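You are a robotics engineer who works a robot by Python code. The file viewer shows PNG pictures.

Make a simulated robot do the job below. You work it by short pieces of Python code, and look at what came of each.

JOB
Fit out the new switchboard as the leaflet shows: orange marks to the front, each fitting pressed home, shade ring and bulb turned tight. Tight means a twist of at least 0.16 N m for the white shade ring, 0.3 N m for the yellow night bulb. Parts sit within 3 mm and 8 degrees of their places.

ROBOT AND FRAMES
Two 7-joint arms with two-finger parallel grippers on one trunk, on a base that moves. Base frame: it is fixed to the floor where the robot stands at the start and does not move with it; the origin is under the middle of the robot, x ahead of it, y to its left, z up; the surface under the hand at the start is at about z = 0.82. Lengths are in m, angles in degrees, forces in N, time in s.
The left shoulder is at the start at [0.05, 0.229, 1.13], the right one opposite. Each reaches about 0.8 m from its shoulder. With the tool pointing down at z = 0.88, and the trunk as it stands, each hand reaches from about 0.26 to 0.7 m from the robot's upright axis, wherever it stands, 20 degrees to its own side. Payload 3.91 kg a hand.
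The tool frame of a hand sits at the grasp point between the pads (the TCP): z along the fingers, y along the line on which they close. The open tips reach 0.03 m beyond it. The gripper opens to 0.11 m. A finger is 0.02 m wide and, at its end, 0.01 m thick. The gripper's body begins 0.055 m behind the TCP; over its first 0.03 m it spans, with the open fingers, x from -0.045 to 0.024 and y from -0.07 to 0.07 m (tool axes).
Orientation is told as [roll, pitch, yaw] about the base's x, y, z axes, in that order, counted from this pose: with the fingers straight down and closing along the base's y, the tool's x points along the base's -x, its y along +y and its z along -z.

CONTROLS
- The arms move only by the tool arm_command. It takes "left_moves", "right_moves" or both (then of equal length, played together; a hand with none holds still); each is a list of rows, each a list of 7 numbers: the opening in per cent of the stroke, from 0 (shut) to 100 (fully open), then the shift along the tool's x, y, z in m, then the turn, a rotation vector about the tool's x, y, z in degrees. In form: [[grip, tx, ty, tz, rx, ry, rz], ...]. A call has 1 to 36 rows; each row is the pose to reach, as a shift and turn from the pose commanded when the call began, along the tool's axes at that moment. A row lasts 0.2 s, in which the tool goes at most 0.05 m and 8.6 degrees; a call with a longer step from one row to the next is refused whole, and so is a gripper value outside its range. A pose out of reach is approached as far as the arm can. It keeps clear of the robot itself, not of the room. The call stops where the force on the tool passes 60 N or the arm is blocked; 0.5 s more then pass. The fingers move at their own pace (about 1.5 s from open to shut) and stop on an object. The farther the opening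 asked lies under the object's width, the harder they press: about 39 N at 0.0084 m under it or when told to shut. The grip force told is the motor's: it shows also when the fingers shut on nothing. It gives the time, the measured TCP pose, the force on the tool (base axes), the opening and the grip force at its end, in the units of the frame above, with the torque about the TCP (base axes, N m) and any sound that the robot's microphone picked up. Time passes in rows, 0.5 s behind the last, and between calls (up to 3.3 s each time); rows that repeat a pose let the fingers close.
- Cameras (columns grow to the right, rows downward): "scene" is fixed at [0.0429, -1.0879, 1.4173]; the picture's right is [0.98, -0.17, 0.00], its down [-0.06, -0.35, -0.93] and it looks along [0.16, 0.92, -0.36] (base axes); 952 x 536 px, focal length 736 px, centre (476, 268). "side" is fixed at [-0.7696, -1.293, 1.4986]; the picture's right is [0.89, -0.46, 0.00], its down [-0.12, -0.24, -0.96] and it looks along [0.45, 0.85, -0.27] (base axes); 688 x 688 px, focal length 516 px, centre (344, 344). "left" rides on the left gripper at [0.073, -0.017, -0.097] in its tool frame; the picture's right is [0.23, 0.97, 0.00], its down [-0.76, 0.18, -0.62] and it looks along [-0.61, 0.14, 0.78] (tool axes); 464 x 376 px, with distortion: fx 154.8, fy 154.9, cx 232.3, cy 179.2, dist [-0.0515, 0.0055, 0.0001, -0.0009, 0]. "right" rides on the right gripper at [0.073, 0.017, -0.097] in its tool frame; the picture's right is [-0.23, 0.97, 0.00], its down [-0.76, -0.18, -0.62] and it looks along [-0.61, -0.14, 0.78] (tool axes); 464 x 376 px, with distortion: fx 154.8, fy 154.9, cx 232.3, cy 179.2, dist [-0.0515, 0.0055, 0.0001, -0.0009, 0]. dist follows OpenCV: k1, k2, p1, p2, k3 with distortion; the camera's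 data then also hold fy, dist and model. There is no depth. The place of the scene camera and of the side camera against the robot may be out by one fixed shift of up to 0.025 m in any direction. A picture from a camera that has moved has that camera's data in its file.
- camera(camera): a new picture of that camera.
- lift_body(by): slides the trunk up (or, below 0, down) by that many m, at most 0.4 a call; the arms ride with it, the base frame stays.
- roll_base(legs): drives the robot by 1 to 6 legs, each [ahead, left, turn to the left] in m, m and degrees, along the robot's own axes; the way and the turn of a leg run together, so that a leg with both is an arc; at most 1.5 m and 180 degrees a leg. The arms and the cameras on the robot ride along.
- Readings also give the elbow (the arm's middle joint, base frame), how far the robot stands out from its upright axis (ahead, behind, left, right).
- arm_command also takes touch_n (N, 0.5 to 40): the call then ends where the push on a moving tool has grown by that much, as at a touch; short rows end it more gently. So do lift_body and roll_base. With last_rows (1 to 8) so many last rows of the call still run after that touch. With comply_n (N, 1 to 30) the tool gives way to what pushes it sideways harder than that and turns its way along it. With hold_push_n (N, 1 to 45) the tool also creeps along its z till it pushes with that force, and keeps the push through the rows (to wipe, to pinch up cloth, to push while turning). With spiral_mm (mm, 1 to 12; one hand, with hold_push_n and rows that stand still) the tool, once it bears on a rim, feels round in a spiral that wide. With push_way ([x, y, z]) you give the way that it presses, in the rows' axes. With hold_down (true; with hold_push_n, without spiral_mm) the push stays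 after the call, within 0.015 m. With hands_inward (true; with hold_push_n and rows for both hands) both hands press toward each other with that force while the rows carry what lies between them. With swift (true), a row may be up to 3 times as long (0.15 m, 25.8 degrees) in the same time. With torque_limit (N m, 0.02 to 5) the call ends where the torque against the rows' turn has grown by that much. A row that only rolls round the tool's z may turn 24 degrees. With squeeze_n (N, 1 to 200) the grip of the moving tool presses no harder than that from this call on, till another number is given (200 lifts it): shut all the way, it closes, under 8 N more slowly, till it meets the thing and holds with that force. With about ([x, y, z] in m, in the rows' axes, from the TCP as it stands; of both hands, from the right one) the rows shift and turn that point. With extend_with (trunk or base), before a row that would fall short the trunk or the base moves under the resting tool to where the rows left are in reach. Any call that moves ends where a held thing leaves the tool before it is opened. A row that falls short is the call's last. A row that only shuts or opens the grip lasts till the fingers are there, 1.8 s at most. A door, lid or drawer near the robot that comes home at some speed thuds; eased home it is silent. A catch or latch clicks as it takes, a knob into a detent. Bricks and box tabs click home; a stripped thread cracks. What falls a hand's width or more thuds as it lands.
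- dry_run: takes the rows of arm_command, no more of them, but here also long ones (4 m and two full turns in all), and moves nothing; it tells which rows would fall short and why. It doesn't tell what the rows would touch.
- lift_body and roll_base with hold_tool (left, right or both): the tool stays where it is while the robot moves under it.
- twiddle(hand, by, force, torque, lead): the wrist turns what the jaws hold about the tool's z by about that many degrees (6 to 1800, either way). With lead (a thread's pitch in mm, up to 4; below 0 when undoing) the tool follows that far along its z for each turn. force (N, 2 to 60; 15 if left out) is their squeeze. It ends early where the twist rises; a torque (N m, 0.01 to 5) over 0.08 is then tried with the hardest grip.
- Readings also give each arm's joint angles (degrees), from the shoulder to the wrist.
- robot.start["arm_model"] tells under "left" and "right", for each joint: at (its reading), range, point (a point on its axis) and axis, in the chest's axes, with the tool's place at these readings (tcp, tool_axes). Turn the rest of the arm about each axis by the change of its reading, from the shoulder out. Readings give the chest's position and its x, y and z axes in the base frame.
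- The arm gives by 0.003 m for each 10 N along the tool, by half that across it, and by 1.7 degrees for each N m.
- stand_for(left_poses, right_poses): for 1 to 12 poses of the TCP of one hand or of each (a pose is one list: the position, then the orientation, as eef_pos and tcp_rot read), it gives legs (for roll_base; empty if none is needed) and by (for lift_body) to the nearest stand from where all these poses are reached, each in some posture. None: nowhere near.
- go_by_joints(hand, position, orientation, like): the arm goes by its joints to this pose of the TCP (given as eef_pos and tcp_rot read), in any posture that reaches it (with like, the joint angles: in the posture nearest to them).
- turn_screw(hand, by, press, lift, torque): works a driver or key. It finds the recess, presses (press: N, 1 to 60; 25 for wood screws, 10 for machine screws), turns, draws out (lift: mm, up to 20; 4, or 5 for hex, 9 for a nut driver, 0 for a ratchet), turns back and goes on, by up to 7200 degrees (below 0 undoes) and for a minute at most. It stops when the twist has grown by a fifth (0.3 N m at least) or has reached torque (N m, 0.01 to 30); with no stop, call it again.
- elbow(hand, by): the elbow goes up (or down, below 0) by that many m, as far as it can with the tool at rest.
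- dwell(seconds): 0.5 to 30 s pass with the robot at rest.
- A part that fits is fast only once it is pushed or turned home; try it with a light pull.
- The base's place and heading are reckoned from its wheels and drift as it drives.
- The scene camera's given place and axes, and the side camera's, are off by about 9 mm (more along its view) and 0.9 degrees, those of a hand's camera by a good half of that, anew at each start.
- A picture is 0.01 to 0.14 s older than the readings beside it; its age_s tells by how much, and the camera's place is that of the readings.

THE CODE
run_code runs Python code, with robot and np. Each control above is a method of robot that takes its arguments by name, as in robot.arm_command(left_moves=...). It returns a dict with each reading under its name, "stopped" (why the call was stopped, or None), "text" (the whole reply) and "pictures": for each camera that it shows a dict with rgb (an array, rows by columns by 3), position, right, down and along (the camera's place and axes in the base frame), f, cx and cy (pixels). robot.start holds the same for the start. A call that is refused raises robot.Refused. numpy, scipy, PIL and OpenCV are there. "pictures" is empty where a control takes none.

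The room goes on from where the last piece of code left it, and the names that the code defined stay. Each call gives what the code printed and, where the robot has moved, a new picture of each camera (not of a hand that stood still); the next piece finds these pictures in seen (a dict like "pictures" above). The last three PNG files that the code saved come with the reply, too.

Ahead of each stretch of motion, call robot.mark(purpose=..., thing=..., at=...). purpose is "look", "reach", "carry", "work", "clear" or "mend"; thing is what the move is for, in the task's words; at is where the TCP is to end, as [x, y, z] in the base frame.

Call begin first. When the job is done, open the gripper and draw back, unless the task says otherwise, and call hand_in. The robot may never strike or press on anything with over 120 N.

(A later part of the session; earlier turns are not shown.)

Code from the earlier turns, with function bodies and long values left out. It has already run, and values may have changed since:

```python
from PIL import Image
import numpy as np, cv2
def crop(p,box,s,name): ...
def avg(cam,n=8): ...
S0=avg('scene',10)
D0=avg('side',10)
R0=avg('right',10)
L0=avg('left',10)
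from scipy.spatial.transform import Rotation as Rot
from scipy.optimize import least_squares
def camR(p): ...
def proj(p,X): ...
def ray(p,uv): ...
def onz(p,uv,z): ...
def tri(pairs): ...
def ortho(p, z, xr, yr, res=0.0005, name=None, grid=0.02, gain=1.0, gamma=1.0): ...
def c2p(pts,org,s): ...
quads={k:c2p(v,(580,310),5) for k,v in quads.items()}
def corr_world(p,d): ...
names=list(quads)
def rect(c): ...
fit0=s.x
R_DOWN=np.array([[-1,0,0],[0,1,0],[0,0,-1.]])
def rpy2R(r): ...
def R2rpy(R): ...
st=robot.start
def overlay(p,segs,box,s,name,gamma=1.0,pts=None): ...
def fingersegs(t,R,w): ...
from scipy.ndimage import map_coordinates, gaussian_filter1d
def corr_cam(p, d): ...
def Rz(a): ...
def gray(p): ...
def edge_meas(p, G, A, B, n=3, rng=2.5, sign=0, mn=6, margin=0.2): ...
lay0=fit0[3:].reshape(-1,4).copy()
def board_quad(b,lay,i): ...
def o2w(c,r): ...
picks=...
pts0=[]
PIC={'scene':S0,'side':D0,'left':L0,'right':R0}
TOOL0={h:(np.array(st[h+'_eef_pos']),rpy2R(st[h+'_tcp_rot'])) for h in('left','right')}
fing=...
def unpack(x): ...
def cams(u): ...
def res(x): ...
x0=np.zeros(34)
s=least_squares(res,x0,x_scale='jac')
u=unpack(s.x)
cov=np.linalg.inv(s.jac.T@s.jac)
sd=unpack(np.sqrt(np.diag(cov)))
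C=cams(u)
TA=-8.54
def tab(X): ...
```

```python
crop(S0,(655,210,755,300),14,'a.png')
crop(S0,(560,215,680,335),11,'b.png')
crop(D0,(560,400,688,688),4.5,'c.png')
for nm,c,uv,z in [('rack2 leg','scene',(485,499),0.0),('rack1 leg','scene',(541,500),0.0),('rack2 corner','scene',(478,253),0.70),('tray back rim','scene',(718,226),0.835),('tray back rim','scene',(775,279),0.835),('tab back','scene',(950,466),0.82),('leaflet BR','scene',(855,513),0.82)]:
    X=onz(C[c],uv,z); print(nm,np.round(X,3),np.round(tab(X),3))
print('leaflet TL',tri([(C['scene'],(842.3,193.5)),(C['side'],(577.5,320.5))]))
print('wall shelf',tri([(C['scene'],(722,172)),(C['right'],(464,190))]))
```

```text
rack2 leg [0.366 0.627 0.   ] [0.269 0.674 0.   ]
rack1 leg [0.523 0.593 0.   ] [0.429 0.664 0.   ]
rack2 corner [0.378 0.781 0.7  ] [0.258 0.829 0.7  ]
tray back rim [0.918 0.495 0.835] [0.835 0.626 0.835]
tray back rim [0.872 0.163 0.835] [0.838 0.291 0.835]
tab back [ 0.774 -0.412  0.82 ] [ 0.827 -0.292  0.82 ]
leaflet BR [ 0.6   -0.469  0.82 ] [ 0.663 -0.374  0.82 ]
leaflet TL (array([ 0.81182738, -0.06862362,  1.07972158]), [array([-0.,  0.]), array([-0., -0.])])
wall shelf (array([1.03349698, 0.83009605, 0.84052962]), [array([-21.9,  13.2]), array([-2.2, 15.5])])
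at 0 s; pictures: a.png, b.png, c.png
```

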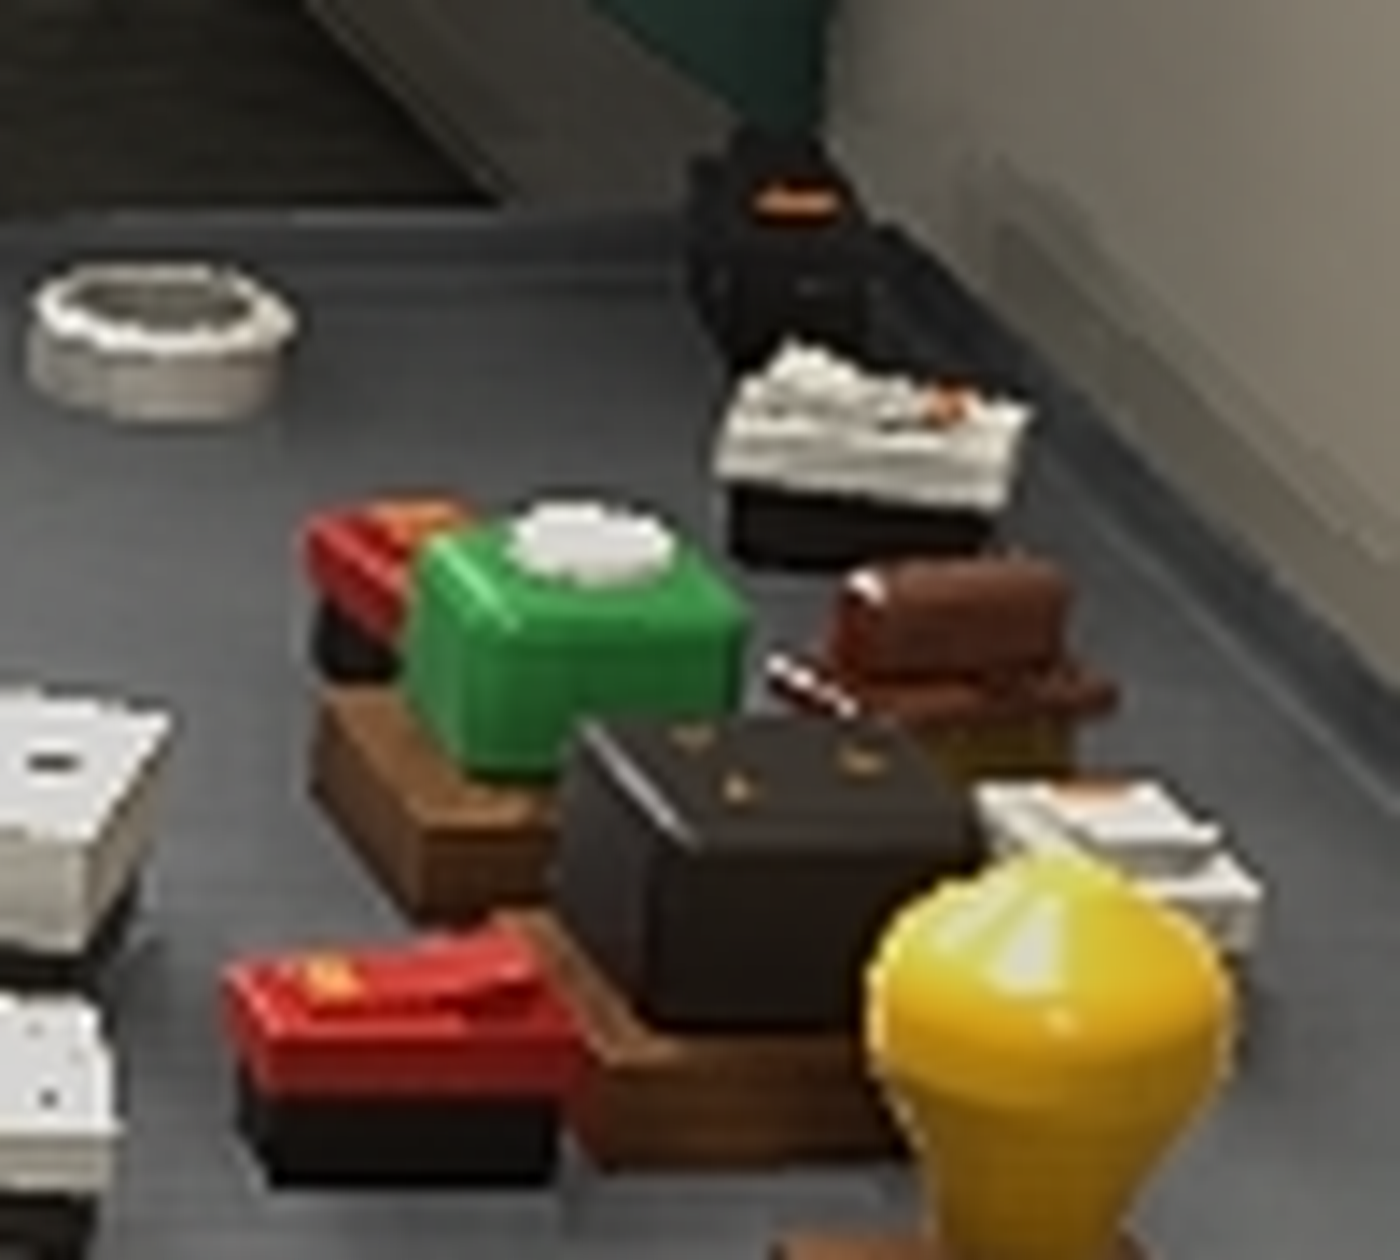

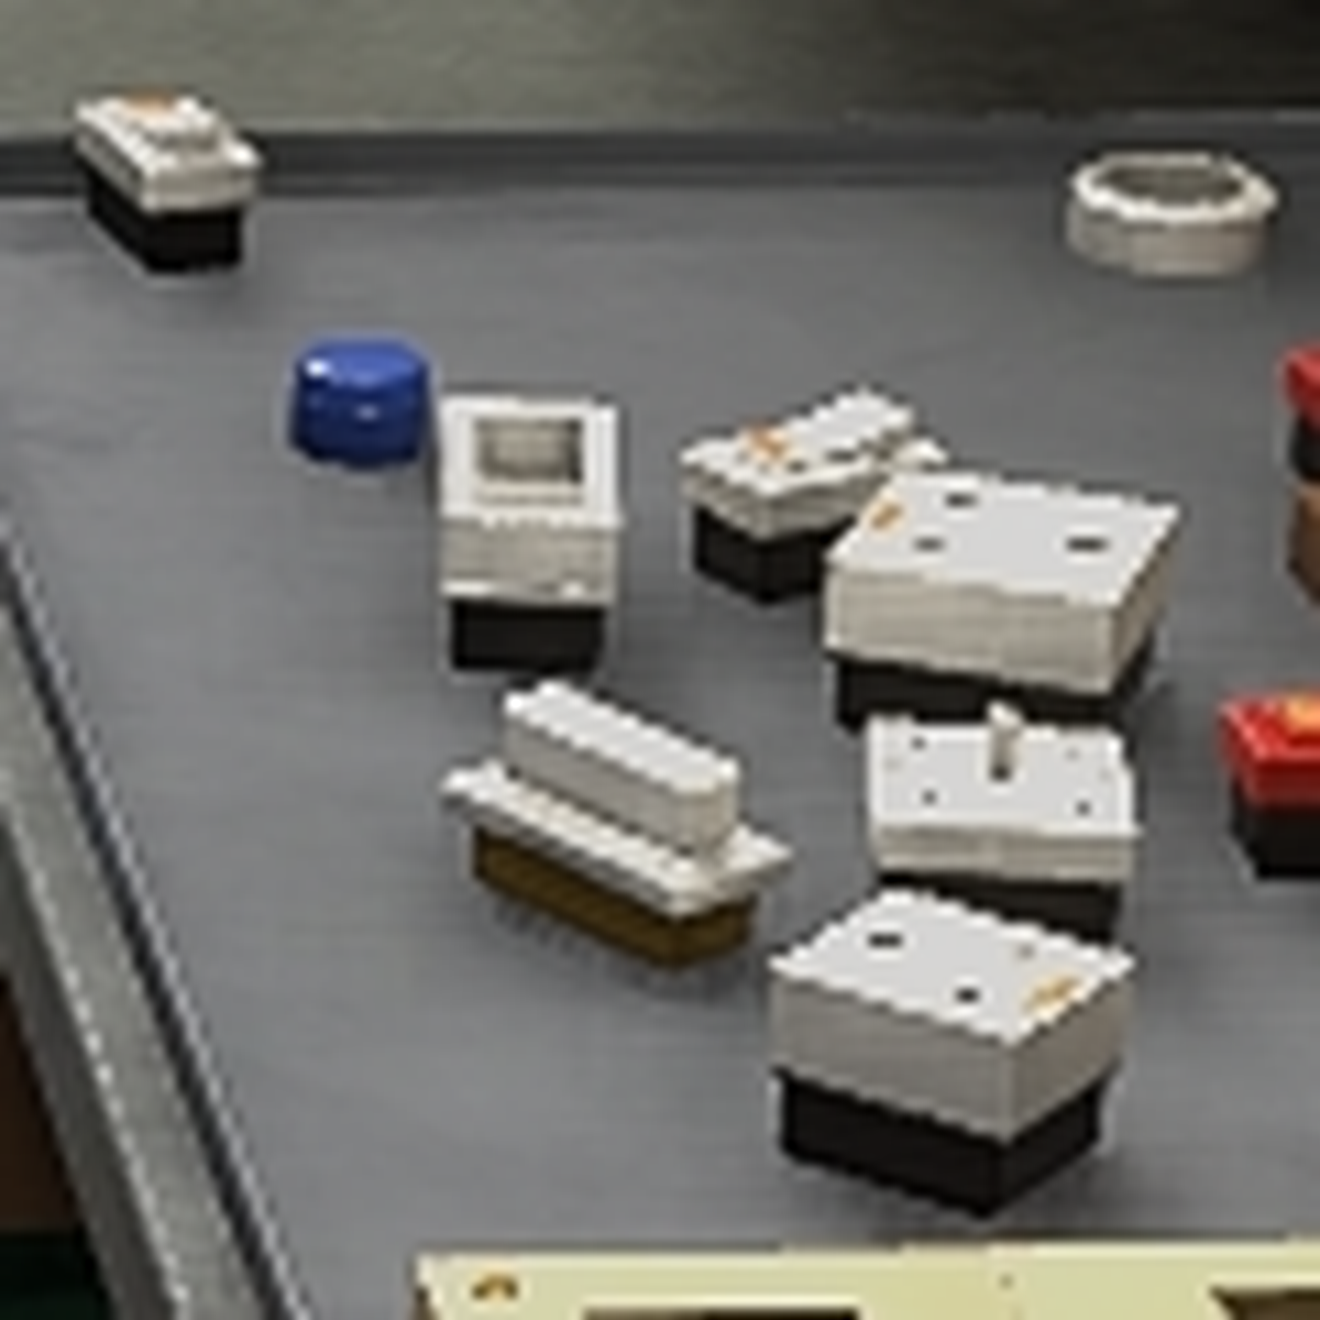

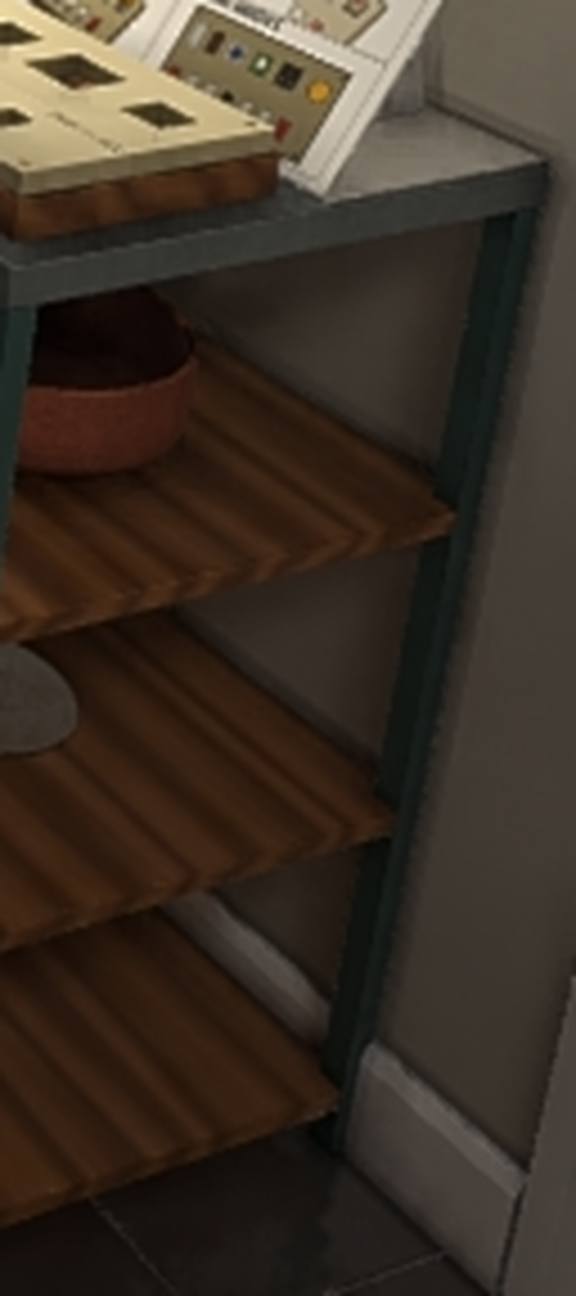

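```python
ZT=0.823
SG=[(-1,1),(1,1),(1,-1),(-1,-1)]
def fitbox(obs,x0,cam=None,fix={}):
    # obs: list of (level, sx, sy, uv); levels: 't' cap top,'c' cap bottom,'b' body bottom
    keys=['x','y','a','L','W','ht','hc','l','w']
    cam=cam or C['scene']
    def r(v):
        d=dict(zip(keys,v)); o=[]
        for lv,sx,sy,uv in obs:
            q={'t':[sx*d['L']/2,sy*d['W']/2,d['ht']],'c':[sx*d['L']/2,sy*d['W']/2,d['hc']],'b':[sx*d['l']/2,sy*d['w']/2,0]}[lv]
            o+=list((proj(cam,Rz(d['a'])@q+[d['x'],d['y'],ZT])-uv)/0.4)
        o+=[(d['L']-d['l']-0.005)/0.002,(d['W']-d['w']-0.005)/0.002,(d['hc']-0.015)/0.004]
        for k,val in fix.items(): o.append((d[k]-val)/0.0003)
        return np.array(o)
    s=least_squares(r,x0,x_scale='jac'); d=dict(zip(keys,s.x))
    return {k:round(v*(1 if k=='a' else 1000),1) for k,v in d.items()},round(np.std(s.fun),2)
B=lambda p:c2p(p,(560,215),11); A=lambda p:c2p(p,(655,210),14)
# local +x = away from the orange mark (rear)
g=lambda x,y,a,L,W:[x,y,a,L,W,0.025,0.015,L-.005,W-.005]
print('W1',fitbox([('t',1,-1,B((148,175))),('t',1,1,B((258,160))),('t',-1,-1,B((76,108))),('c',1,-1,B((150,210))),('c',1,1,B((253,203))),('b',1,-1,B((150,272))),('b',1,1,B((243,266)))],g(.565,.52,-90,.046,.026)))
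print('W2',fitbox([('t',-1,1,B((682,462))),('t',-1,-1,B((760,492))),('t',1,-1,B((945,455))),('c',-1,-1,B((760,540))),('b',-1,-1,B((762,602))),('b',-1,1,B((693,570)))],g(.635,.32,20,.046,.026)))
print('WB',fitbox([('t',-1,-1,B((440,400))),('t',-1,1,B((615,403))),('t',1,1,B((620,523))),('t',1,-1,B((441,519))),('c',1,-1,B((443,595))),('c',1,1,B((617,600))),('b',1,-1,B((452,668))),('b',1,1,B((603,672)))],g(.578,.31,-105,.066,.03)))
print('BS',fitbox([('t',-1,-1,B((828,560))),('t',1,-1,B((1110,603))),('t',1,1,B((1178,508))),('t',-1,1,B((905,472))),('c',-1,-1,B((828,648))),('c',1,-1,B((1108,692))),('b',-1,-1,B((838,722)))],g(.65,.25,-35,.055,.053)))
print('RG',fitbox([('t',-1,1,B((868,722))),('t',1,1,B((1125,730))),('t',1,-1,B((1138,832))),('t',-1,-1,B((874,824))),('c',-1,-1,B((877,872))),('c',1,-1,B((1135,882)))],g(.605,.163,-20,.046,.044),fix={'hc':0.015}))
print('SS',fitbox([('t',1,1,B((772,965))),('t',1,-1,B((895,888))),('t',-1,-1,B((1135,963))),('t',-1,1,B((1015,1043))),('c',1,1,B((772,1060))),('c',-1,1,B((1008,1143))),('c',-1,-1,B((1128,1057))),('b',1,1,B((783,1145))),('b',-1,1,B((985,1215))),('b',-1,-1,B((1100,1140)))],g(.56,.068,130,.046,.04)))
print('WC',fitbox([('t',-1,-1,B((441,787))),('t',1,-1,B((680,900))),('t',1,1,B((792,855))),('c',1,-1,B((680,918))),('b',-1,-1,B((475,878))),('b',1,-1,B((672,968))),('b',1,1,B((750,940)))],g(.538,.173,-65,.06,.026)))
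print('RA',fitbox([('t',-1,1,A((222,965))),('t',-1,-1,A((258,1035))),('t',1,-1,A((585,1025))),('c',-1,-1,A((262,1098))),('c',1,-1,A((580,1092))),('b',-1,-1,A((272,1190))),('b',1,-1,A((555,1183)))],g(.675,.168,-10,.046,.026)))
print('W4',fitbox([('t',1,1,A((716,450))),('t',-1,1,A((1008,472))),('t',-1,-1,A((1032,408))),('c',1,1,A((716,482))),('c',-1,1,A((1003,510))),('b',1,1,A((730,558)))],g(.845,.375,150,.046,.026)))
```

```text
W1 ({'x': np.float64(566.8), 'y': np.float64(524.3), 'a': np.float64(-86.3), 'L': np.float64(45.2), 'W': np.float64(24.5), 'ht': np.float64(23.7), 'hc': np.float64(14.9), 'l': np.float64(40.7), 'w': np.float64(20.6)}, np.float64(0.39))
W2 ({'x': np.float64(632.1), 'y': np.float64(313.4), 'a': np.float64(19.3), 'L': np.float64(45.3), 'W': np.float64(23.4), 'ht': np.float64(23.0), 'hc': np.float64(14.1), 'l': np.float64(39.5), 'w': np.float64(19.5)}, np.float64(0.43))
WB ({'x': np.float64(570.3), 'y': np.float64(302.2), 'a': np.float64(-108.2), 'L': np.float64(64.6), 'W': np.float64(32.9), 'ht': np.float64(31.0), 'hc': np.float64(15.6), 'l': np.float64(59.8), 'w': np.float64(28.0)}, np.float64(0.48))
BS ({'x': np.float64(641.6), 'y': np.float64(243.5), 'a': np.float64(-36.2), 'L': np.float64(51.5), 'W': np.float64(52.1), 'ht': np.float64(32.7), 'hc': np.float64(15.4), 'l': np.float64(46.2), 'w': np.float64(47.0)}, np.float64(0.43))
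RG ({'x': np.float64(604.7), 'y': np.float64(154.6), 'a': np.float64(-19.4), 'L': np.float64(44.1), 'W': np.float64(45.9), 'ht': np.float64(24.2), 'hc': np.float64(15.0), 'l': np.float64(39.1), 'w': np.float64(40.9)}, np.float64(0.53))
SS ({'x': np.float64(558.7), 'y': np.float64(64.1), 'a': np.float64(128.2), 'L': np.float64(44.2), 'W': np.float64(39.7), 'ht': np.float64(32.4), 'hc': np.float64(15.0), 'l': np.float64(38.1), 'w': np.float64(36.0)}, np.float64(0.55))
WC ({'x': np.float64(538.4), 'y': np.float64(165.2), 'a': np.float64(-64.6), 'L': np.float64(57.3), 'W': np.float64(27.0), 'ht': np.float64(16.4), 'hc': np.float64(12.2), 'l': np.float64(49.0), 'w': np.float64(19.6)}, np.float64(0.7))
RA ({'x': np.float64(675.5), 'y': np.float64(162.9), 'a': np.float64(-8.8), 'L': np.float64(44.7), 'W': np.float64(24.1), 'ht': np.float64(24.2), 'hc': np.float64(14.5), 'l': np.float64(39.6), 'w': np.float64(20.7)}, np.float64(0.62))
W4 ({'x': np.float64(857.3), 'y': np.float64(381.2), 'a': np.float64(147.5), 'L': np.float64(44.4), 'W': np.float64(36.5), 'ht': np.float64(19.9), 'hc': np.float64(14.1), 'l': np.float64(38.4), 'w': np.float64(31.4)}, np.float64(0.52))
at 0 s; pictures: none, as the robot has not moved
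```

```python
AM=st['arm_model']
def fk(h,q,full=False):
    m=AM[h]; T=np.eye(4); pts=[]; axs=[]
    for i in range(7):
        p=np.array(m['point'][i]); a=np.array(m['axis'][i]); a=a/np.linalg.norm(a)
        pts.append(T[:3,:3]@p+T[:3,3]); axs.append(T[:3,:3]@a)
        R=Rot.from_rotvec(a*np.radians(q[i]-m['at'][i])).as_matrix()
        M=np.eye(4); M[:3,:3]=R; M[:3,3]=p-R@p; T=T@M
    t=T[:3,:3]@np.array(m['tcp'])+T[:3,3]; R=T[:3,:3]@np.array(m['tool_axes']).T
    return (t,R,np.array(pts),np.array(axs)) if full else (t,R)
def ik(h,t,R,q0,qref=None,it=60,wn=0.3):
    q=np.array(q0,float); lim=np.array(AM[h]['range']); 
    for k in range(it):
        tt,RR,pts,axs=fk(h,q,True)
        e=np.r_[t-tt,Rot.from_matrix(R@RR.T).as_rotvec()*0.3]
        J=np.vstack([np.cross(axs,tt-pts).T,axs.T*0.3])
        Ji=J.T@np.linalg.inv(J@J.T+1e-4*np.eye(6)); dq=Ji@e
        if qref is not None and k<it-10:
            dq=dq+(np.eye(7)-np.linalg.pinv(J)@J)@(np.radians(qref-q)*wn*np.array([1,1,1,0,.3,.3,0]))
        n=np.abs(dq).max(); dq=dq*min(1,0.3/max(n,1e-9))
        q=np.clip(q+np.degrees(dq),lim[:,0],lim[:,1])
    tt,RR,pts,axs=fk(h,q,True)
    return q,np.linalg.norm(t-tt)+np.linalg.norm(Rot.from_matrix(R@RR.T).as_rotvec())*0.3,pts
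for nm,a,b in[('hip',(265,472),(373,472.5)),('knee',(428,508),(440,545))]:
    print(nm,tri([(C['scene'],a),(C['side'],b)]))
print('ankle',onz(C['side'],(376,654),0.08))
parts={'W1':(.567,.526,-86),'W2':(.633,.318,19),'RA':(.676,.166,-9),'RB':(.752,.33,-98),'W3':(.80,.19,-98),'W4':(.85,.372,147),'BK':(.87,.46,81),
'WB':(.572,.306,72),'BB':(.625,-.005,90),'WC':(.539,.17,-65),'BC':(.81,.26,0),'RG':(.605,.158,-19),'KN':(.563,.402,0),'SS':(.559,.066,128),'BS':(.643,.246,-36),
'GP':(.725,.275,-8),'BP':(.715,.19,-8),'LH':(.785,.02,0),'RI':(.76,.475,0),'BU':(.705,.08,-8)}
lay=lay0*u['sc']; BP0=u['b']
slots={k:board_quad(BP0,lay,i).mean(0) for i,k in enumerate(names) if k!='B'}
for k,v in parts.items(): print(k,np.round(tab([v[0],v[1],0])[:2],3),end='; ')
print(); 
for k,v in slots.items(): print(k,np.round(tab(v)[:2],3),end='; ')
print()
def evalstand(bx,by,th,zc,verbose=False):
    B=Rz(TA)@[bx,by,0]; H=TA+th; out=[]
    tg=[(k,np.array([v[0],v[1],0.868]),TA) for k,v in parts.items()]+[(k,v+[0,0,0.032],TA) for k,v in slots.items()]
    for k,p,yaw in tg:
        t=Rz(-H)@(p-B)-[0,0,zc]; R=rpy2R([0,0,yaw-H])
        q,e,pts=ik('left',t,R,[30,50,0,80,0,60,-90],np.array([40,55,-20,80,0,60,0]),it=40)
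        out.append((k,np.round(q),round(e,4),np.round(pts[3]+[0,0,zc],2)))
    if verbose:
        for o in out: print(*o)
    return out
o=evalstand(0.125,0.09,-45,1.21,True)
```

```text
hip (array([-0.0964289 , -0.17914653,  0.75830185]), [array([0.1, 0.8]), array([-0.1, -0.4])])
knee (array([ 0.1232965 , -0.18284475,  0.5547392 ]), [array([-1.8, 58.5]), array([ -6.6, -29.5])])
ankle [-0.05265471 -0.15635209  0.08      ]
W1 [0.483 0.604]; W2 [0.579 0.408]; RA [0.644 0.265]; RB [0.695 0.438]; W3 [0.763 0.307]; W4 [0.785 0.494]; BK [0.792 0.584]; WB [0.52  0.388]; BB [0.619 0.088]; WC [0.508 0.248]; BC [0.762 0.377]; RG [0.575 0.246]; KN [0.497 0.481]; SS [0.543 0.148]; BS [0.599 0.339]; GP [0.676 0.38 ]; BP [0.679 0.294]; LH [0.773 0.136]; RI [0.681 0.583]; BU [0.685 0.184]; 
F1 [ 0.475 -0.001]; F2 [ 0.475 -0.048]; F3 [ 0.475 -0.095]; F4 [ 0.476 -0.142]; F5 [ 0.476 -0.189]; F6 [ 0.476 -0.236]; F7 [ 0.476 -0.283]; R1 [ 0.579 -0.001]; R2 [ 0.58  -0.049]; R3 [ 0.58  -0.104]; R4 [ 0.58  -0.169]; R5 [ 0.58  -0.237]; R6 [ 0.58  -0.311]; 
W1 [ -66.   20.   72.   93. -106.   81. -172.] 0.1934 [-0.21  0.35  1.09]
W2 [ -43.   22.   62.  117. -131.  104. -171.] 0.0 [-0.13  0.36  1.  ]
RA [  15.  106.  -60.  116.  -95.   43. -118.] 0.0 [0.04 0.53 1.28]
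RB [  17.  111.  -79.   90.  -53.   34. -172.] 0.0079 [0.03 0.53 1.3 ]
W3 [  14.   96.  -50.   86.  -80.   55. -146.] 0.0 [0.06 0.54 1.23]
W4 [  21.   96.  -74.   54.  -48.   54. -172.] 0.0943 [0.05 0.54 1.22]
BK [   8.   78.  -32.   11.  -69.   73. -172.] 0.2162 [0.08 0.53 1.14]
WB [ -49.   13.   62.  128. -131.  102. -168.] 0.0 [-0.17  0.31  1.01]
BB [  21.   70.  -41.  116. -115.   83.  -97.] 0.0 [0.11 0.52 1.11]
WC [ -48.   28.   34.  141. -137.  101. -132.] 0.0 [-0.14  0.38  1.02]
BC [  12.  101.  -59.   80.  -66.   48. -161.] 0.0 [0.05 0.54 1.25]
RG [ -38.   36.   34.  130. -132.  102. -134.] 0.0 [-0.09  0.42  1.01]
KN [ -66.   15.   66.  117. -116.   85. -172.] 0.0464 [-0.22  0.33  1.08]
SS [  11.   87.  -47.  134. -118.   67.  -84.] 0.0 [0.07 0.54 1.18]
BS [ -39.   28.   51.  120. -132.  105. -157.] 0.0 [-0.11  0.39  1.  ]
GP [  10.  113.  -70.  101.  -65.   31. -155.] 0.0 [0.04 0.52 1.31]
BP [  14.  106.  -60.  107.  -86.   42. -131.] 0.0 [0.04 0.53 1.28]
LH [  30.   67.  -38.   83. -109.   82. -128.] 0.0 [0.13 0.51 1.1 ]
RI [ -66.   54.   61.   66. -100.   76. -172.] 0.1 [-0.1   0.49  1.13]
BU [  16.   88.  -43.  107. -101.   65. -114.] 0.0 [0.07 0.54 1.19]
F1 [  32.   47.  -54.  130. -125.  103.  -69.] 0.0 [0.18 0.45 1.03]
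F2 [  38.   39.  -57.  122. -125.  105.  -68.] 0.0 [0.21 0.41 1.02]
F3 [  44.   32.  -60.  113. -125.  105.  -69.] 0.0 [0.24 0.38 1.02]
F4 [  48.   25.  -62.  103. -126.  104.  -70.] 0.0 [0.27 0.34 1.02]
F5 [  53.   18.  -64.   92. -126.  102.  -73.] 0.0 [0.29 0.31 1.03]
F6 [  57.   10.  -65.   80. -126.   99.  -76.] 0.0 [0.31 0.27 1.05]
F7 [  61.    2.  -66.   64. -126.   96.  -81.] 0.0 [0.32 0.22 1.07]
R1 [  34.   53.  -46.  116. -119.   98.  -87.] 0.0 [0.17 0.47 1.05]
R2 [  41.   45.  -50.  108. -121.  100.  -86.] 0.0 [0.21 0.44 1.04]
R3 [  47.   35.  -54.   98. -123.  101.  -86.] 0.0 [0.25 0.4  1.04]
R4 [  54.   25.  -58.   84. -124.   99.  -88.] 0.0 [0.29 0.34 1.05]
R5 [  60.   13.  -61.   65. -125.   95.  -92.] 0.0 [0.32 0.28 1.07]
R6 [  70.   -6.  -61.   29. -126.   87. -104.] 0.0 [0.34 0.18 1.11]
at 0 s; pictures: none, as the robot has not moved
```

```python
import time
def ony(p,uv,y):
    v=ray(p,uv); o=np.asarray(p['position']); return o+v*(y-o[1])/v[1]
print('knee',ony(C['side'],(440,545),-0.185),'ankle',ony(C['side'],(376,654),-0.175),'hip',ony(C['side'],(373,472.5),-0.18))
# gripper housing extent from the right camera
t,R=TOOL0['right']
for uv in[(57,355),(443,350),(103,270),(372,240),(100,263),(118,224),(343,194)]:
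    v=R.T@ray(C['right'],uv); o=R.T@(C['right']['position']-t); print(uv,np.round(o+v*(0.024-o[0])/v[0],3))
def tiltR(yaw,tilt):  # lean about the closing axis, tips away from the camera side
    return rpy2R([0,-tilt,yaw])
print(tiltR(0,15)[:,2])
bx,by,th,zc=0.145,0.05,-38,1.228
Bs=Rz(TA)@[bx,by,0]; H=TA+th; print(Bs,H)
def tryik(p,R,q0,qref):
    t=Rz(-H)@(np.array(p)-Bs)-[0,0,zc]
    q,e,pts=ik('left',t,Rz(-H)@R,q0,np.array(qref,float),it=60); return np.round(q),round(e,4),np.round(pts[3]+[0,0,zc],2)
for k,yaw,tl,j7 in[('RA',-9,0,-130),('W2',19,0,-130),('W3',82,0,-60),('RB',82,0,-80),('W1',94,0,-100),('W4',327,10,150),('BK',351,15,150),('WB',72,0,-90),('WC',115,0,0),('SS',128,0,0),('RI',90,0,-100),('KN',90,0,-100),('BC',0,0,-160)]:
    for z in(0.868,0.94):
        print(k,z,*tryik([parts[k][0],parts[k][1],z],tiltR(yaw,tl),[0,50,0,90,-110,80,j7],[0,45,0,80,-110,80,0]))
for k,yaw,j7 in[('F1',-8.5,-70),('F7',171.5,100),('R5',81.5,0),('R6',81.5,0)]:
    print(k,*tryik(slots[k]+[0,0,0.035],tiltR(yaw,0),[50,20,-50,80,-110,80,j7],[50,30,-50,80,-110,80,0]))
print('F4 up',*tryik(slots['F4']+[0,0,0.035],tiltR(261.5,15),[110,0,-150,80,-20,30,160],[115,-12,-147,80,-20,30,0]))
poses=[[parts[k][0],parts[k][1],0.868,0,0,y] for k,y in[('W1',94),('W4',57),('RI',90),('LH',-8),('WC',115)]]+[[*(slots[k]+[0,0,.035]),0,0,81.5] for k in('F1','F7','R6')]
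r=robot.stand_for(left_poses=[[float(a) for a in p] for p in poses]); print(r['text'])
```

```text
knee [ 0.15559423 -0.185       0.43912772] ankle [-0.06446117 -0.175       0.10331189] hip [-0.0965082  -0.18        0.75758894]
(57, 355) [ 0.024 -0.044 -0.098]
(443, 350) [ 0.024  0.048 -0.098]
(103, 270) [ 0.024 -0.045 -0.075]
(372, 240) [ 0.024  0.049 -0.075]
(100, 263) [ 0.024 -0.049 -0.072]
(118, 224) [ 0.024 -0.053 -0.053]
(343, 194) [ 0.024  0.05  -0.056]
[ 0.25881905  0.         -0.96592583]
[0.15081729 0.02791315 0.        ] -46.54
RA 0.868 [ -27.   43.   29.  114. -131.   99. -145.] 0.0 [-0.04  0.45  1.02]
RA 0.94 [ -21.   42.   37.  120. -127.  115. -145.] 0.0 [-0.02  0.45  1.02]
W2 0.868 [ -41.   25.   57.  113. -132.  101. -147.] 0.0 [-0.12  0.38  1.01]
W2 0.94 [ -38.   28.   66.  119. -128.  115. -146.] 0.0019 [-0.11  0.39  1.01]
W3 0.868 [ -10.   58.   16.   84. -122.   90.  -65.] 0.0 [0.04 0.5  1.07]
W3 0.94 [  -8.   59.   25.   90. -122.  103.  -65.] 0.0 [0.05 0.5  1.07]
RB 0.868 [ -28.   44.   49.   87. -130.   97.  -88.] 0.0 [-0.04  0.46  1.03]
RB 0.94 [ -22.   44.   58.   93. -134.  112.  -90.] 0.0 [-0.02  0.46  1.03]
W1 0.868 [ -58.   22.   76.   88. -119.   88. -105.] 0.0 [-0.18  0.37  1.08]
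W1 0.94 [ -54.   23.   89.   94. -123.  105. -106.] 0.0 [-0.17  0.37  1.06]
W4 0.868 [ -20.   59.   40.   56. -117.   78.  144.] 0.0 [0.01 0.5  1.08]
W4 0.94 [ -16.   58.   52.   64. -127.   94.  144.] 0.0 [0.02 0.5  1.08]
BK 0.868 [ -21.   68.   30.   34. -101.   64.  152.] 0.0 [0.03 0.52 1.12]
BK 0.94 [ -20.   64.   56.   46. -124.   81.  154.] 0.0 [0.02 0.52 1.11]
WB 0.868 [ -48.   16.   57.  125. -133.   99.  -92.] 0.0 [-0.16  0.33  1.03]
WB 0.94 [ -43.   18.   68.  131. -127.  115.  -92.] 0.001 [-0.14  0.34  1.01]
WC 0.868 [ -47.   28.   30.  138. -139.   98.  -15.] 0.0 [-0.14  0.38  1.03]
WC 0.94 [ -41.   28.   42.  144. -130.  115.  -14.] 0.0276 [-0.11  0.38  1.01]
SS 0.868 [ -23.   52.   -1.  133. -134.   95.   27.] 0.0 [-0.01  0.47  1.04]
SS 0.94 [ -18.   52.    9.  140. -124.  109.   30.] 0.0 [0.01 0.47 1.04]
RI 0.868 [ -35.   52.   60.   59. -125.   89. -103.] 0.0 [-0.04  0.48  1.08]
RI 0.94 [ -28.   51.   73.   67. -137.  105. -106.] 0.0 [-0.03  0.48  1.07]
KN 0.868 [ -52.   14.   69.  113. -127.   96.  -91.] 0.0 [-0.18  0.32  1.04]
KN 0.94 [ -44.   16.   82.  119. -128.  115.  -94.] 0.0 [-0.15  0.33  1.02]
BC 0.868 [ -16.   57.   28.   77. -123.   91. -159.] 0.0 [0.02 0.49 1.07]
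BC 0.94 [ -12.   56.   37.   83. -127.  105. -160.] 0.0 [0.03 0.49 1.06]
F1 [  35.   47.  -63.  132. -127.  100.  -69.] 0.0 [0.19 0.44 1.05]
F7 [  55.   -3.  -66.   69. -132.   98.   99.] 0.0 [0.31 0.2  1.06]
R5 [  56.    9.  -61.   69. -129.   97.   -3.] 0.0 [0.31 0.26 1.06]
R6 [  64.   -8.  -60.   39. -132.   89.  -11.] 0.0 [0.33 0.17 1.1 ]
F4 up [ 125.  -13. -147.  118.   -4.   -6.  152.] 0.2005 [0.3  0.15 1.39]
legs: None
by: None
at 0 s; pictures: scene, side
```

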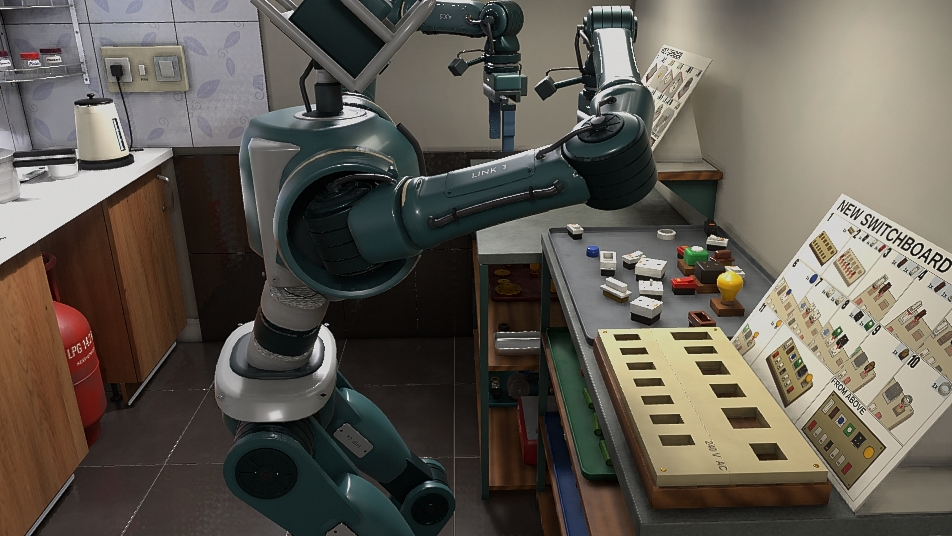

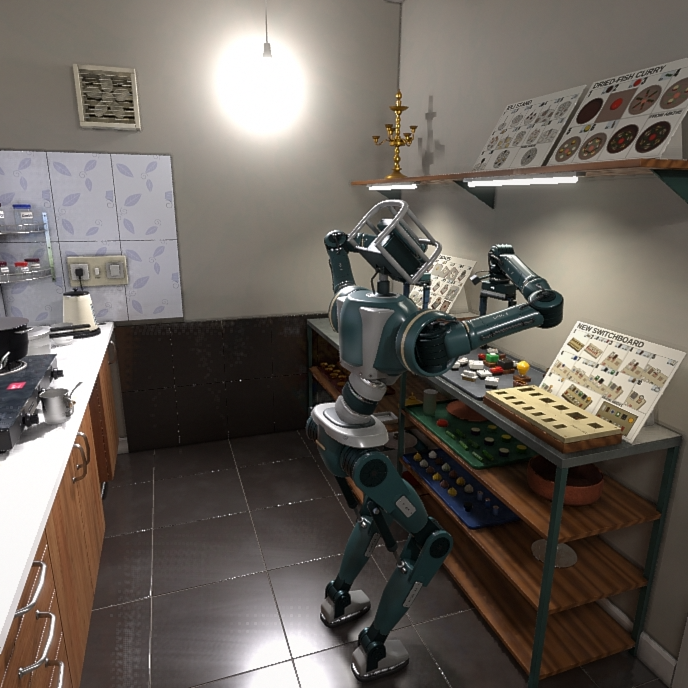

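```python
def onxt(p,uv,x,ax=0):
    v=tab(ray(p,uv)); o=tab(p['position']); return o+v*(x-o[ax])/v[ax]
a=onxt(C['side'],(495,207),0.85); print('bracket foot',a,'tip',onxt(C['side'],(456,182),a[1],1))
a=onxt(C['side'],(686,200),0.85); print('bracket foot',a,'tip',onxt(C['side'],(648,170),a[1],1))
VIEWS=[]; LOG=[]; EPOCH=0
for c in('scene','side','left','right'): VIEWS.append(dict(cam=c,p=PIC[c],ep=0,tag='start'))
KEYS=['t','left_eef_pos','left_tcp_rot','left_force','left_ft_torque','left_gripper_width','left_grip_force','left_joint angles','left_elbow','chest position','robot x, y, heading']
def show(r,full=False):
    global LAST
    LAST=r; LOG.append({k:v for k,v in r.items() if k!='pictures'})
    if full: print(r['text']); return r
    for ln in r['text'].split('\n'):
        if ln.startswith(('right_','chest axes','trunk travel','stands out')): continue
        print(ln,end=' | ')
    print(); return r
def snap(cam,tag,n=8):
    p=avg(cam,n); VIEWS.append(dict(cam=cam,p=p,ep=EPOCH,tag=tag,read=LOG[-1] if LOG else None)); return p
robot.mark(purpose='reach',thing='red switch',at=[0.752,0.33,0.97])
r=show(robot.lift_body(by=0.12),True)
L1=snap('left','lifted'); R1=snap('right','lifted'); S1=snap('scene','lifted',4)
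for h,p in(('left',L1),('right',R1)):
    R=rpy2R(r[h+'_tcp_rot']); t=np.array(r[h+'_eef_pos'])
    print(h,p['position'],R.T@(p['position']-t), np.round(camR(p)@R,4).tolist())
```

```text
bracket foot [0.85       0.66661742 1.46384391] tip [0.64237914 0.66661742 1.56746255]
bracket foot [ 0.85       -0.25380975  1.49853028] tip [ 0.69049484 -0.25380975  1.57589628]
t: 2.0
left_eef_pos: [0.329, 0.2557, 1.2661]
left_tcp_rot: [0.0, 0.1, 0.0]
left_force: [0.1, 0.6, -0.1]
left_ft_torque: [-0.01, 0.02, 0.03]
left_gripper_width: 0.1104
left_grip_force: 0.0
left_joint angles: [-10.5, 130.5, 36.4, 118.4, -45.3, 87.5, -135.5]
left_elbow: [0.1054, 0.4571, 1.4556]
right_eef_pos: [0.4101, -0.0727, 1.2646]
right_tcp_rot: [0.1, 0.0, -0.1]
right_force: [0.2, -0.1, -0.8]
right_ft_torque: [-0.01, 0.02, -0.02]
right_gripper_width: 0.1102
right_grip_force: 0.1
right_joint angles: [107.4, 24.3, -74.1, 94.8, -71.1, 110.7, -103.7]
right_elbow: [0.3254, -0.3396, 1.3425]
trunk travel left (down, up): [-0.47, 0.033]
robot x, y, heading: [-0.0007, -0.0011, 0.2]
stands out: [0.455, 0.295, 0.531, 0.404]
chest position: [-0.0002, 0.0, 1.2514]
chest axes: [[1.0, 0.0, -0.0002], [0.0, 1.0, 0.0], [0.0002, 0.0, 1.0]]
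left [0.2556 0.2394 1.3643] [ 0.07357128 -0.0163     -0.09807174] [[0.2272, 0.9738, 0.0005], [-0.7608, 0.1778, -0.6242], [-0.6079, 0.1414, 0.7813]]
right [ 0.3359 -0.0565  1.3625] [ 0.07422816  0.01624132 -0.0978718 ] [[-0.2265, 0.974, -0.0003], [-0.7618, -0.1773, -0.623], [-0.6069, -0.1409, 0.7822]]
at 2 s; pictures: scene, right, left, side
```

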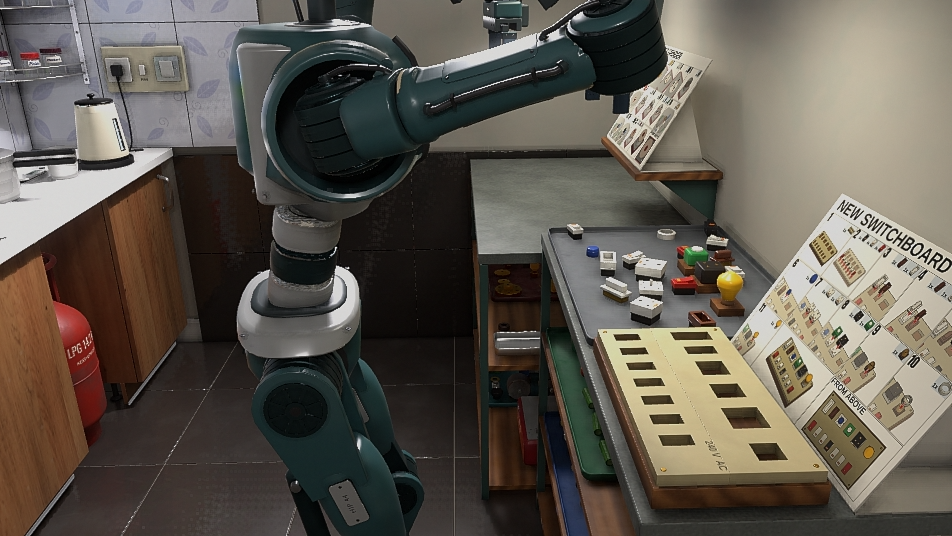

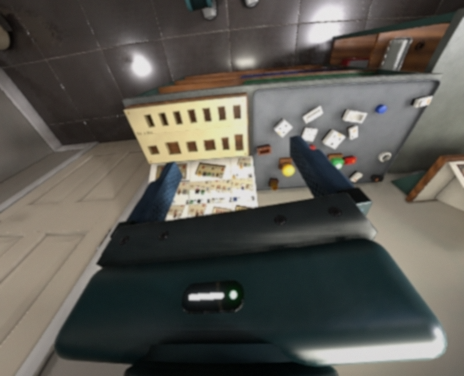

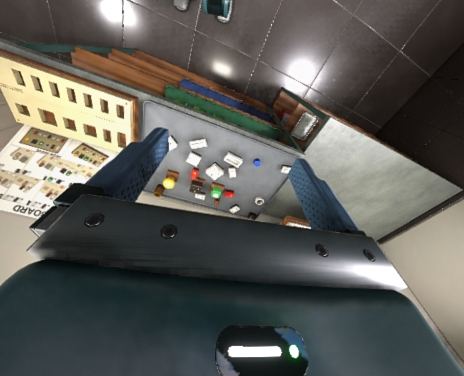

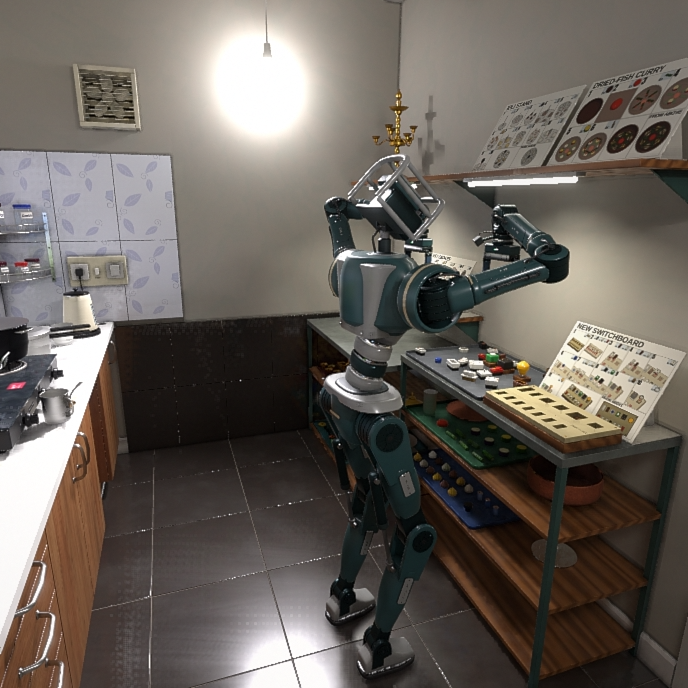

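```python
a=onxt(C['scene'],(722,172),0.85); print('low wall shelf',a,onxt(C['scene'],(636,173),a[1],1),'its leaflet top',onxt(C['scene'],(711,58),a[1]+0.01,1))
A0={'left':np.array([[.2268,.9739,0],[-.7609,.1772,-.6242],[-.6079,.1415,.7813]]),'right':np.array([[-.2268,.9739,0],[-.7609,-.1772,-.6242],[-.6079,-.1415,.7813]])}
C0={'left':np.array([.0735,-.017,-.0973]),'right':np.array([.0735,.017,-.0973])}
def meas_pose(r,h='left'):
    t=np.array(r[h+'_eef_pos']); R=rpy2R(r[h+'_tcp_rot'])
    p=r.get('pictures',{}).get(h)
    if p is None: p=robot.camera(camera=h)['pictures'][h]
    R2=camR(p).T@A0[h]; u_,s_,vt=np.linalg.svd(R+R2); Rm=u_@vt
    t2=np.asarray(p['position'])-Rm@C0[h]
    return (t+t2)/2,Rm
def mkrows(cur,poses,grips):
    t0,R0_=cur; rows=[]
    for (t,R),g in zip(poses,grips):
        rv=np.degrees(Rot.from_matrix(R0_.T@R).as_rotvec())
        rows.append([float(g),*map(float,R0_.T@(np.asarray(t)-t0)),*map(float,rv)])
    return rows
def resample(P_,Rs,vmax=0.045,wmax=8.0,ease=0.25,nmin=2):
    # P_: dense positions, Rs: dense rotations -> evenly timed rows with soft start and end
    dp=np.linalg.norm(np.diff(P_,axis=0),axis=1); dr=np.degrees((Rs[:-1].inv()*Rs[1:]).magnitude())
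    vm=vmax(P_[1:]) if callable(vmax) else vmax
    c=np.r_[0,np.cumsum(np.maximum(dp/vm,dr/wmax)+1e-9)]; T=c[-1]
    for n in range(max(nmin,int(np.ceil(T))),200):
        k=np.arange(n); w=np.minimum(1,np.minimum((k+1)*0.5,(n-k)*0.36)) if ease else np.ones(n)
        if w.sum()>=T: break
    s=np.cumsum(w)/w.sum()*T; idx=np.interp(s,c,np.arange(len(c)))
    from scipy.spatial.transform import Slerp
    sl=Slerp(np.arange(len(c)),Rs); idx=np.clip(idx,0,len(c)-1)
    return [(np.array([np.interp(i,np.arange(len(c)),P_[:,j]) for j in range(3)]),sl(i).as_matrix()) for i in idx],s/T
def line(cur,t,R,**k):
    f=np.linspace(0,1,101); rv=Rot.from_matrix(R@cur[1].T).as_rotvec()
    return resample(cur[0]+f[:,None]*(np.asarray(t)-cur[0]),Rot.from_rotvec(f[:,None]*rv)*Rot.from_matrix(cur[1]),**k)
curR=meas_pose(LAST,'right')
ps,fr=line(curR,[0.27,-0.40,1.17],rpy2R([0,0,-40]))
rowsR=mkrows(curR,ps,[100]*len(ps)); print(len(rowsR)); print(robot.dry_run(right_moves=rowsR)['text'])
zc=1.25
for qref in([0,45,0,80,-110,80,0],[0,70,0,80,-110,80,0]):
    q,e,pts=ik('left',np.array([0.25,0.53,1.0-zc]),rpy2R([0,0,128.5]),[0,50,0,90,-110,80,-80],np.array(qref,float)); print(np.round(q),e,pts[3]+[0,0,zc])
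q0=np.array(LAST['left_joint angles'])
for f in np.linspace(0,1,7):
    t,R,pts,_=fk('left',q0+(q-q0)*f,True); print(np.round(t+[0,0,zc],2),np.round(R[:,2],2),np.round(pts[3]+[0,0,zc],2))
qlike=q
```

```text
low wall shelf [0.85       0.68257353 0.95402013] [0.63971122 0.68257353 0.95477218] its leaflet top [0.79690989 0.69257353 1.22168788]
10
every row is in reach
[ -25.   49.   47.  114. -120.  115.  -60.] 0.0033103913661201526 [-0.01976757  0.47276561  1.0705171 ]
[ -26.   49.   47.  114. -120.  115.  -60.] 0.0011845385361253236 [-0.02039965  0.4734077   1.07164063]
[0.33 0.26 1.27] [ 0. -0. -1.] [0.1  0.46 1.45]
[0.35 0.31 1.25] [ 0.08 -0.03 -1.  ] [0.1  0.5  1.39]
[0.36 0.37 1.22] [ 0.14 -0.04 -0.99] [0.09 0.53 1.33]
[0.36 0.42 1.18] [ 0.18 -0.03 -0.98] [0.07 0.54 1.26]
[0.34 0.47 1.13] [ 0.17 -0.01 -0.99] [0.04 0.53 1.19]
[0.3  0.51 1.07] [ 0.11  0.01 -0.99] [0.01 0.51 1.13]
[0.25 0.53 1.  ] [ 0.  0. -1.] [-0.02  0.47  1.07]
at 2 s; pictures: scene, side
```

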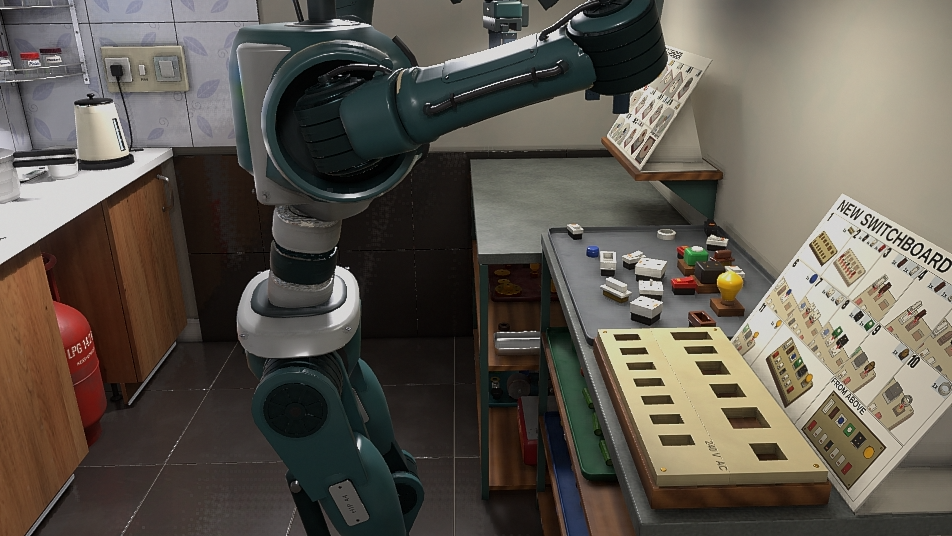

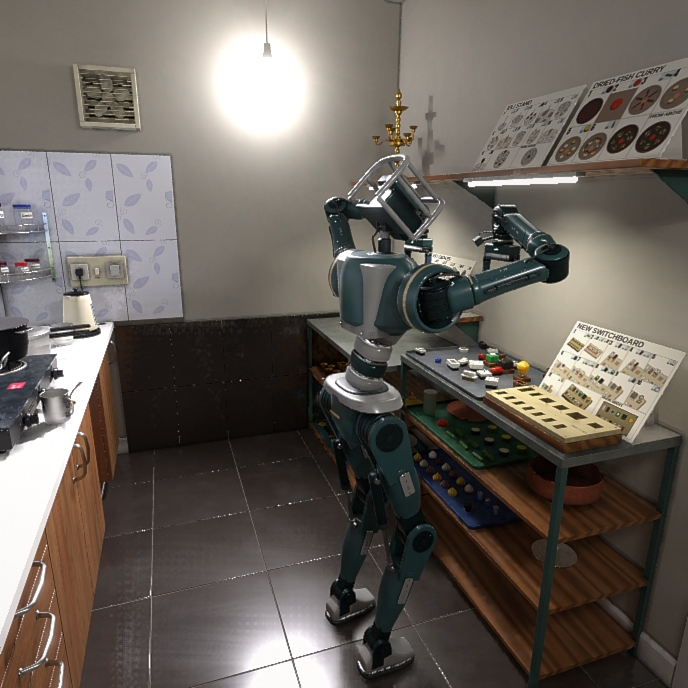

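```python
q,e,pts=ik('left',np.array([0.25,0.53,1.0-zc]),rpy2R([0,0,128.5]),[-12,68,15,113,-116,98,-60],None); print(np.round(q),e,pts[3]+[0,0,zc])
robot.mark(purpose='clear',thing='right hand, out of the way over the switchboard',at=[0.27,-0.40,1.17])
r=show(robot.arm_command(right_moves=rowsR),True)
robot.mark(purpose='reach',thing='red switch',at=[0.25,0.53,1.0])
r=show(robot.go_by_joints(hand='left',position=[0.25,0.53,1.0],orientation=[0,0,128.5],like=[float(a) for a in q]),True)
```

```text
[ -32.   53.   48.  114. -115.  110.  -57.] 3.061132245033836e-16 [-0.03181958  0.48574241  1.09542903]
t: 4.6
left_eef_pos: [0.33, 0.2569, 1.2668]
left_tcp_rot: [0.0, 0.1, 0.0]
left_force: [-0.2, 0.1, -0.9]
left_ft_torque: [0.02, 0.01, 0.02]
left_gripper_width: 0.1104
left_grip_force: 0.1
left_joint angles: [-10.5, 130.6, 36.5, 118.2, -45.1, 87.7, -135.6]
left_elbow: [0.1051, 0.4566, 1.4547]
right_eef_pos: [0.2689, -0.4003, 1.1729]
right_tcp_rot: [0.3, 0.2, -39.9]
right_force: [0.2, 0.5, -0.3]
right_ft_torque: [-0.01, 0.0, 0.03]
right_gripper_width: 0.1102
right_grip_force: 0.0
right_joint angles: [109.9, 97.4, -83.2, 128.4, -74.5, 112.1, -106.1]
right_elbow: [0.0314, -0.536, 1.2451]
right joints allow a turn about the tool's z of: [270.0, -60.0]
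trunk travel left (down, up): [-0.47, 0.033]
robot x, y, heading: [-0.0007, -0.0011, 0.2]
stands out: [0.377, 0.295, 0.531, 0.6]
chest position: [-0.0001, 0.0011, 1.2511]
chest axes: [[1.0, 0.0, -0.0001], [0.0, 1.0, -0.0001], [0.0001, 0.0001, 1.0]]
t: 7.8
left_eef_pos: [0.2496, 0.5307, 1.0]
left_tcp_rot: [0.1, 0.0, 128.7]
left_force: [-0.1, -0.8, -0.5]
left_ft_torque: [0.03, 0.0, -0.04]
left_gripper_width: 0.1104
left_grip_force: 0.1
left_joint angles: [-33.4, 53.6, 48.5, 113.8, -114.8, 109.1, -56.3]
left_elbow: [-0.0359, 0.488, 1.0983]
right_eef_pos: [0.2689, -0.4002, 1.1725]
right_tcp_rot: [0.2, 0.1, -39.8]
right_force: [-0.4, 0.3, 0.7]
right_ft_torque: [0.03, -0.03, 0.02]
right_gripper_width: 0.1102
right_grip_force: 0.1
right_joint angles: [113.2, 97.4, -86.4, 128.6, -74.8, 112.4, -106.0]
right_elbow: [0.0292, -0.5394, 1.2461]
trunk travel left (down, up): [-0.47, 0.033]
robot x, y, heading: [-0.0007, -0.0011, 0.2]
stands out: [0.335, 0.295, 0.584, 0.6]
chest position: [0.0003, 0.0007, 1.2515]
chest axes: [[1.0, 0.0, -0.0001], [0.0, 1.0, 0.0], [0.0001, 0.0, 1.0]]
at 8 s; pictures: scene, right, left, side
```

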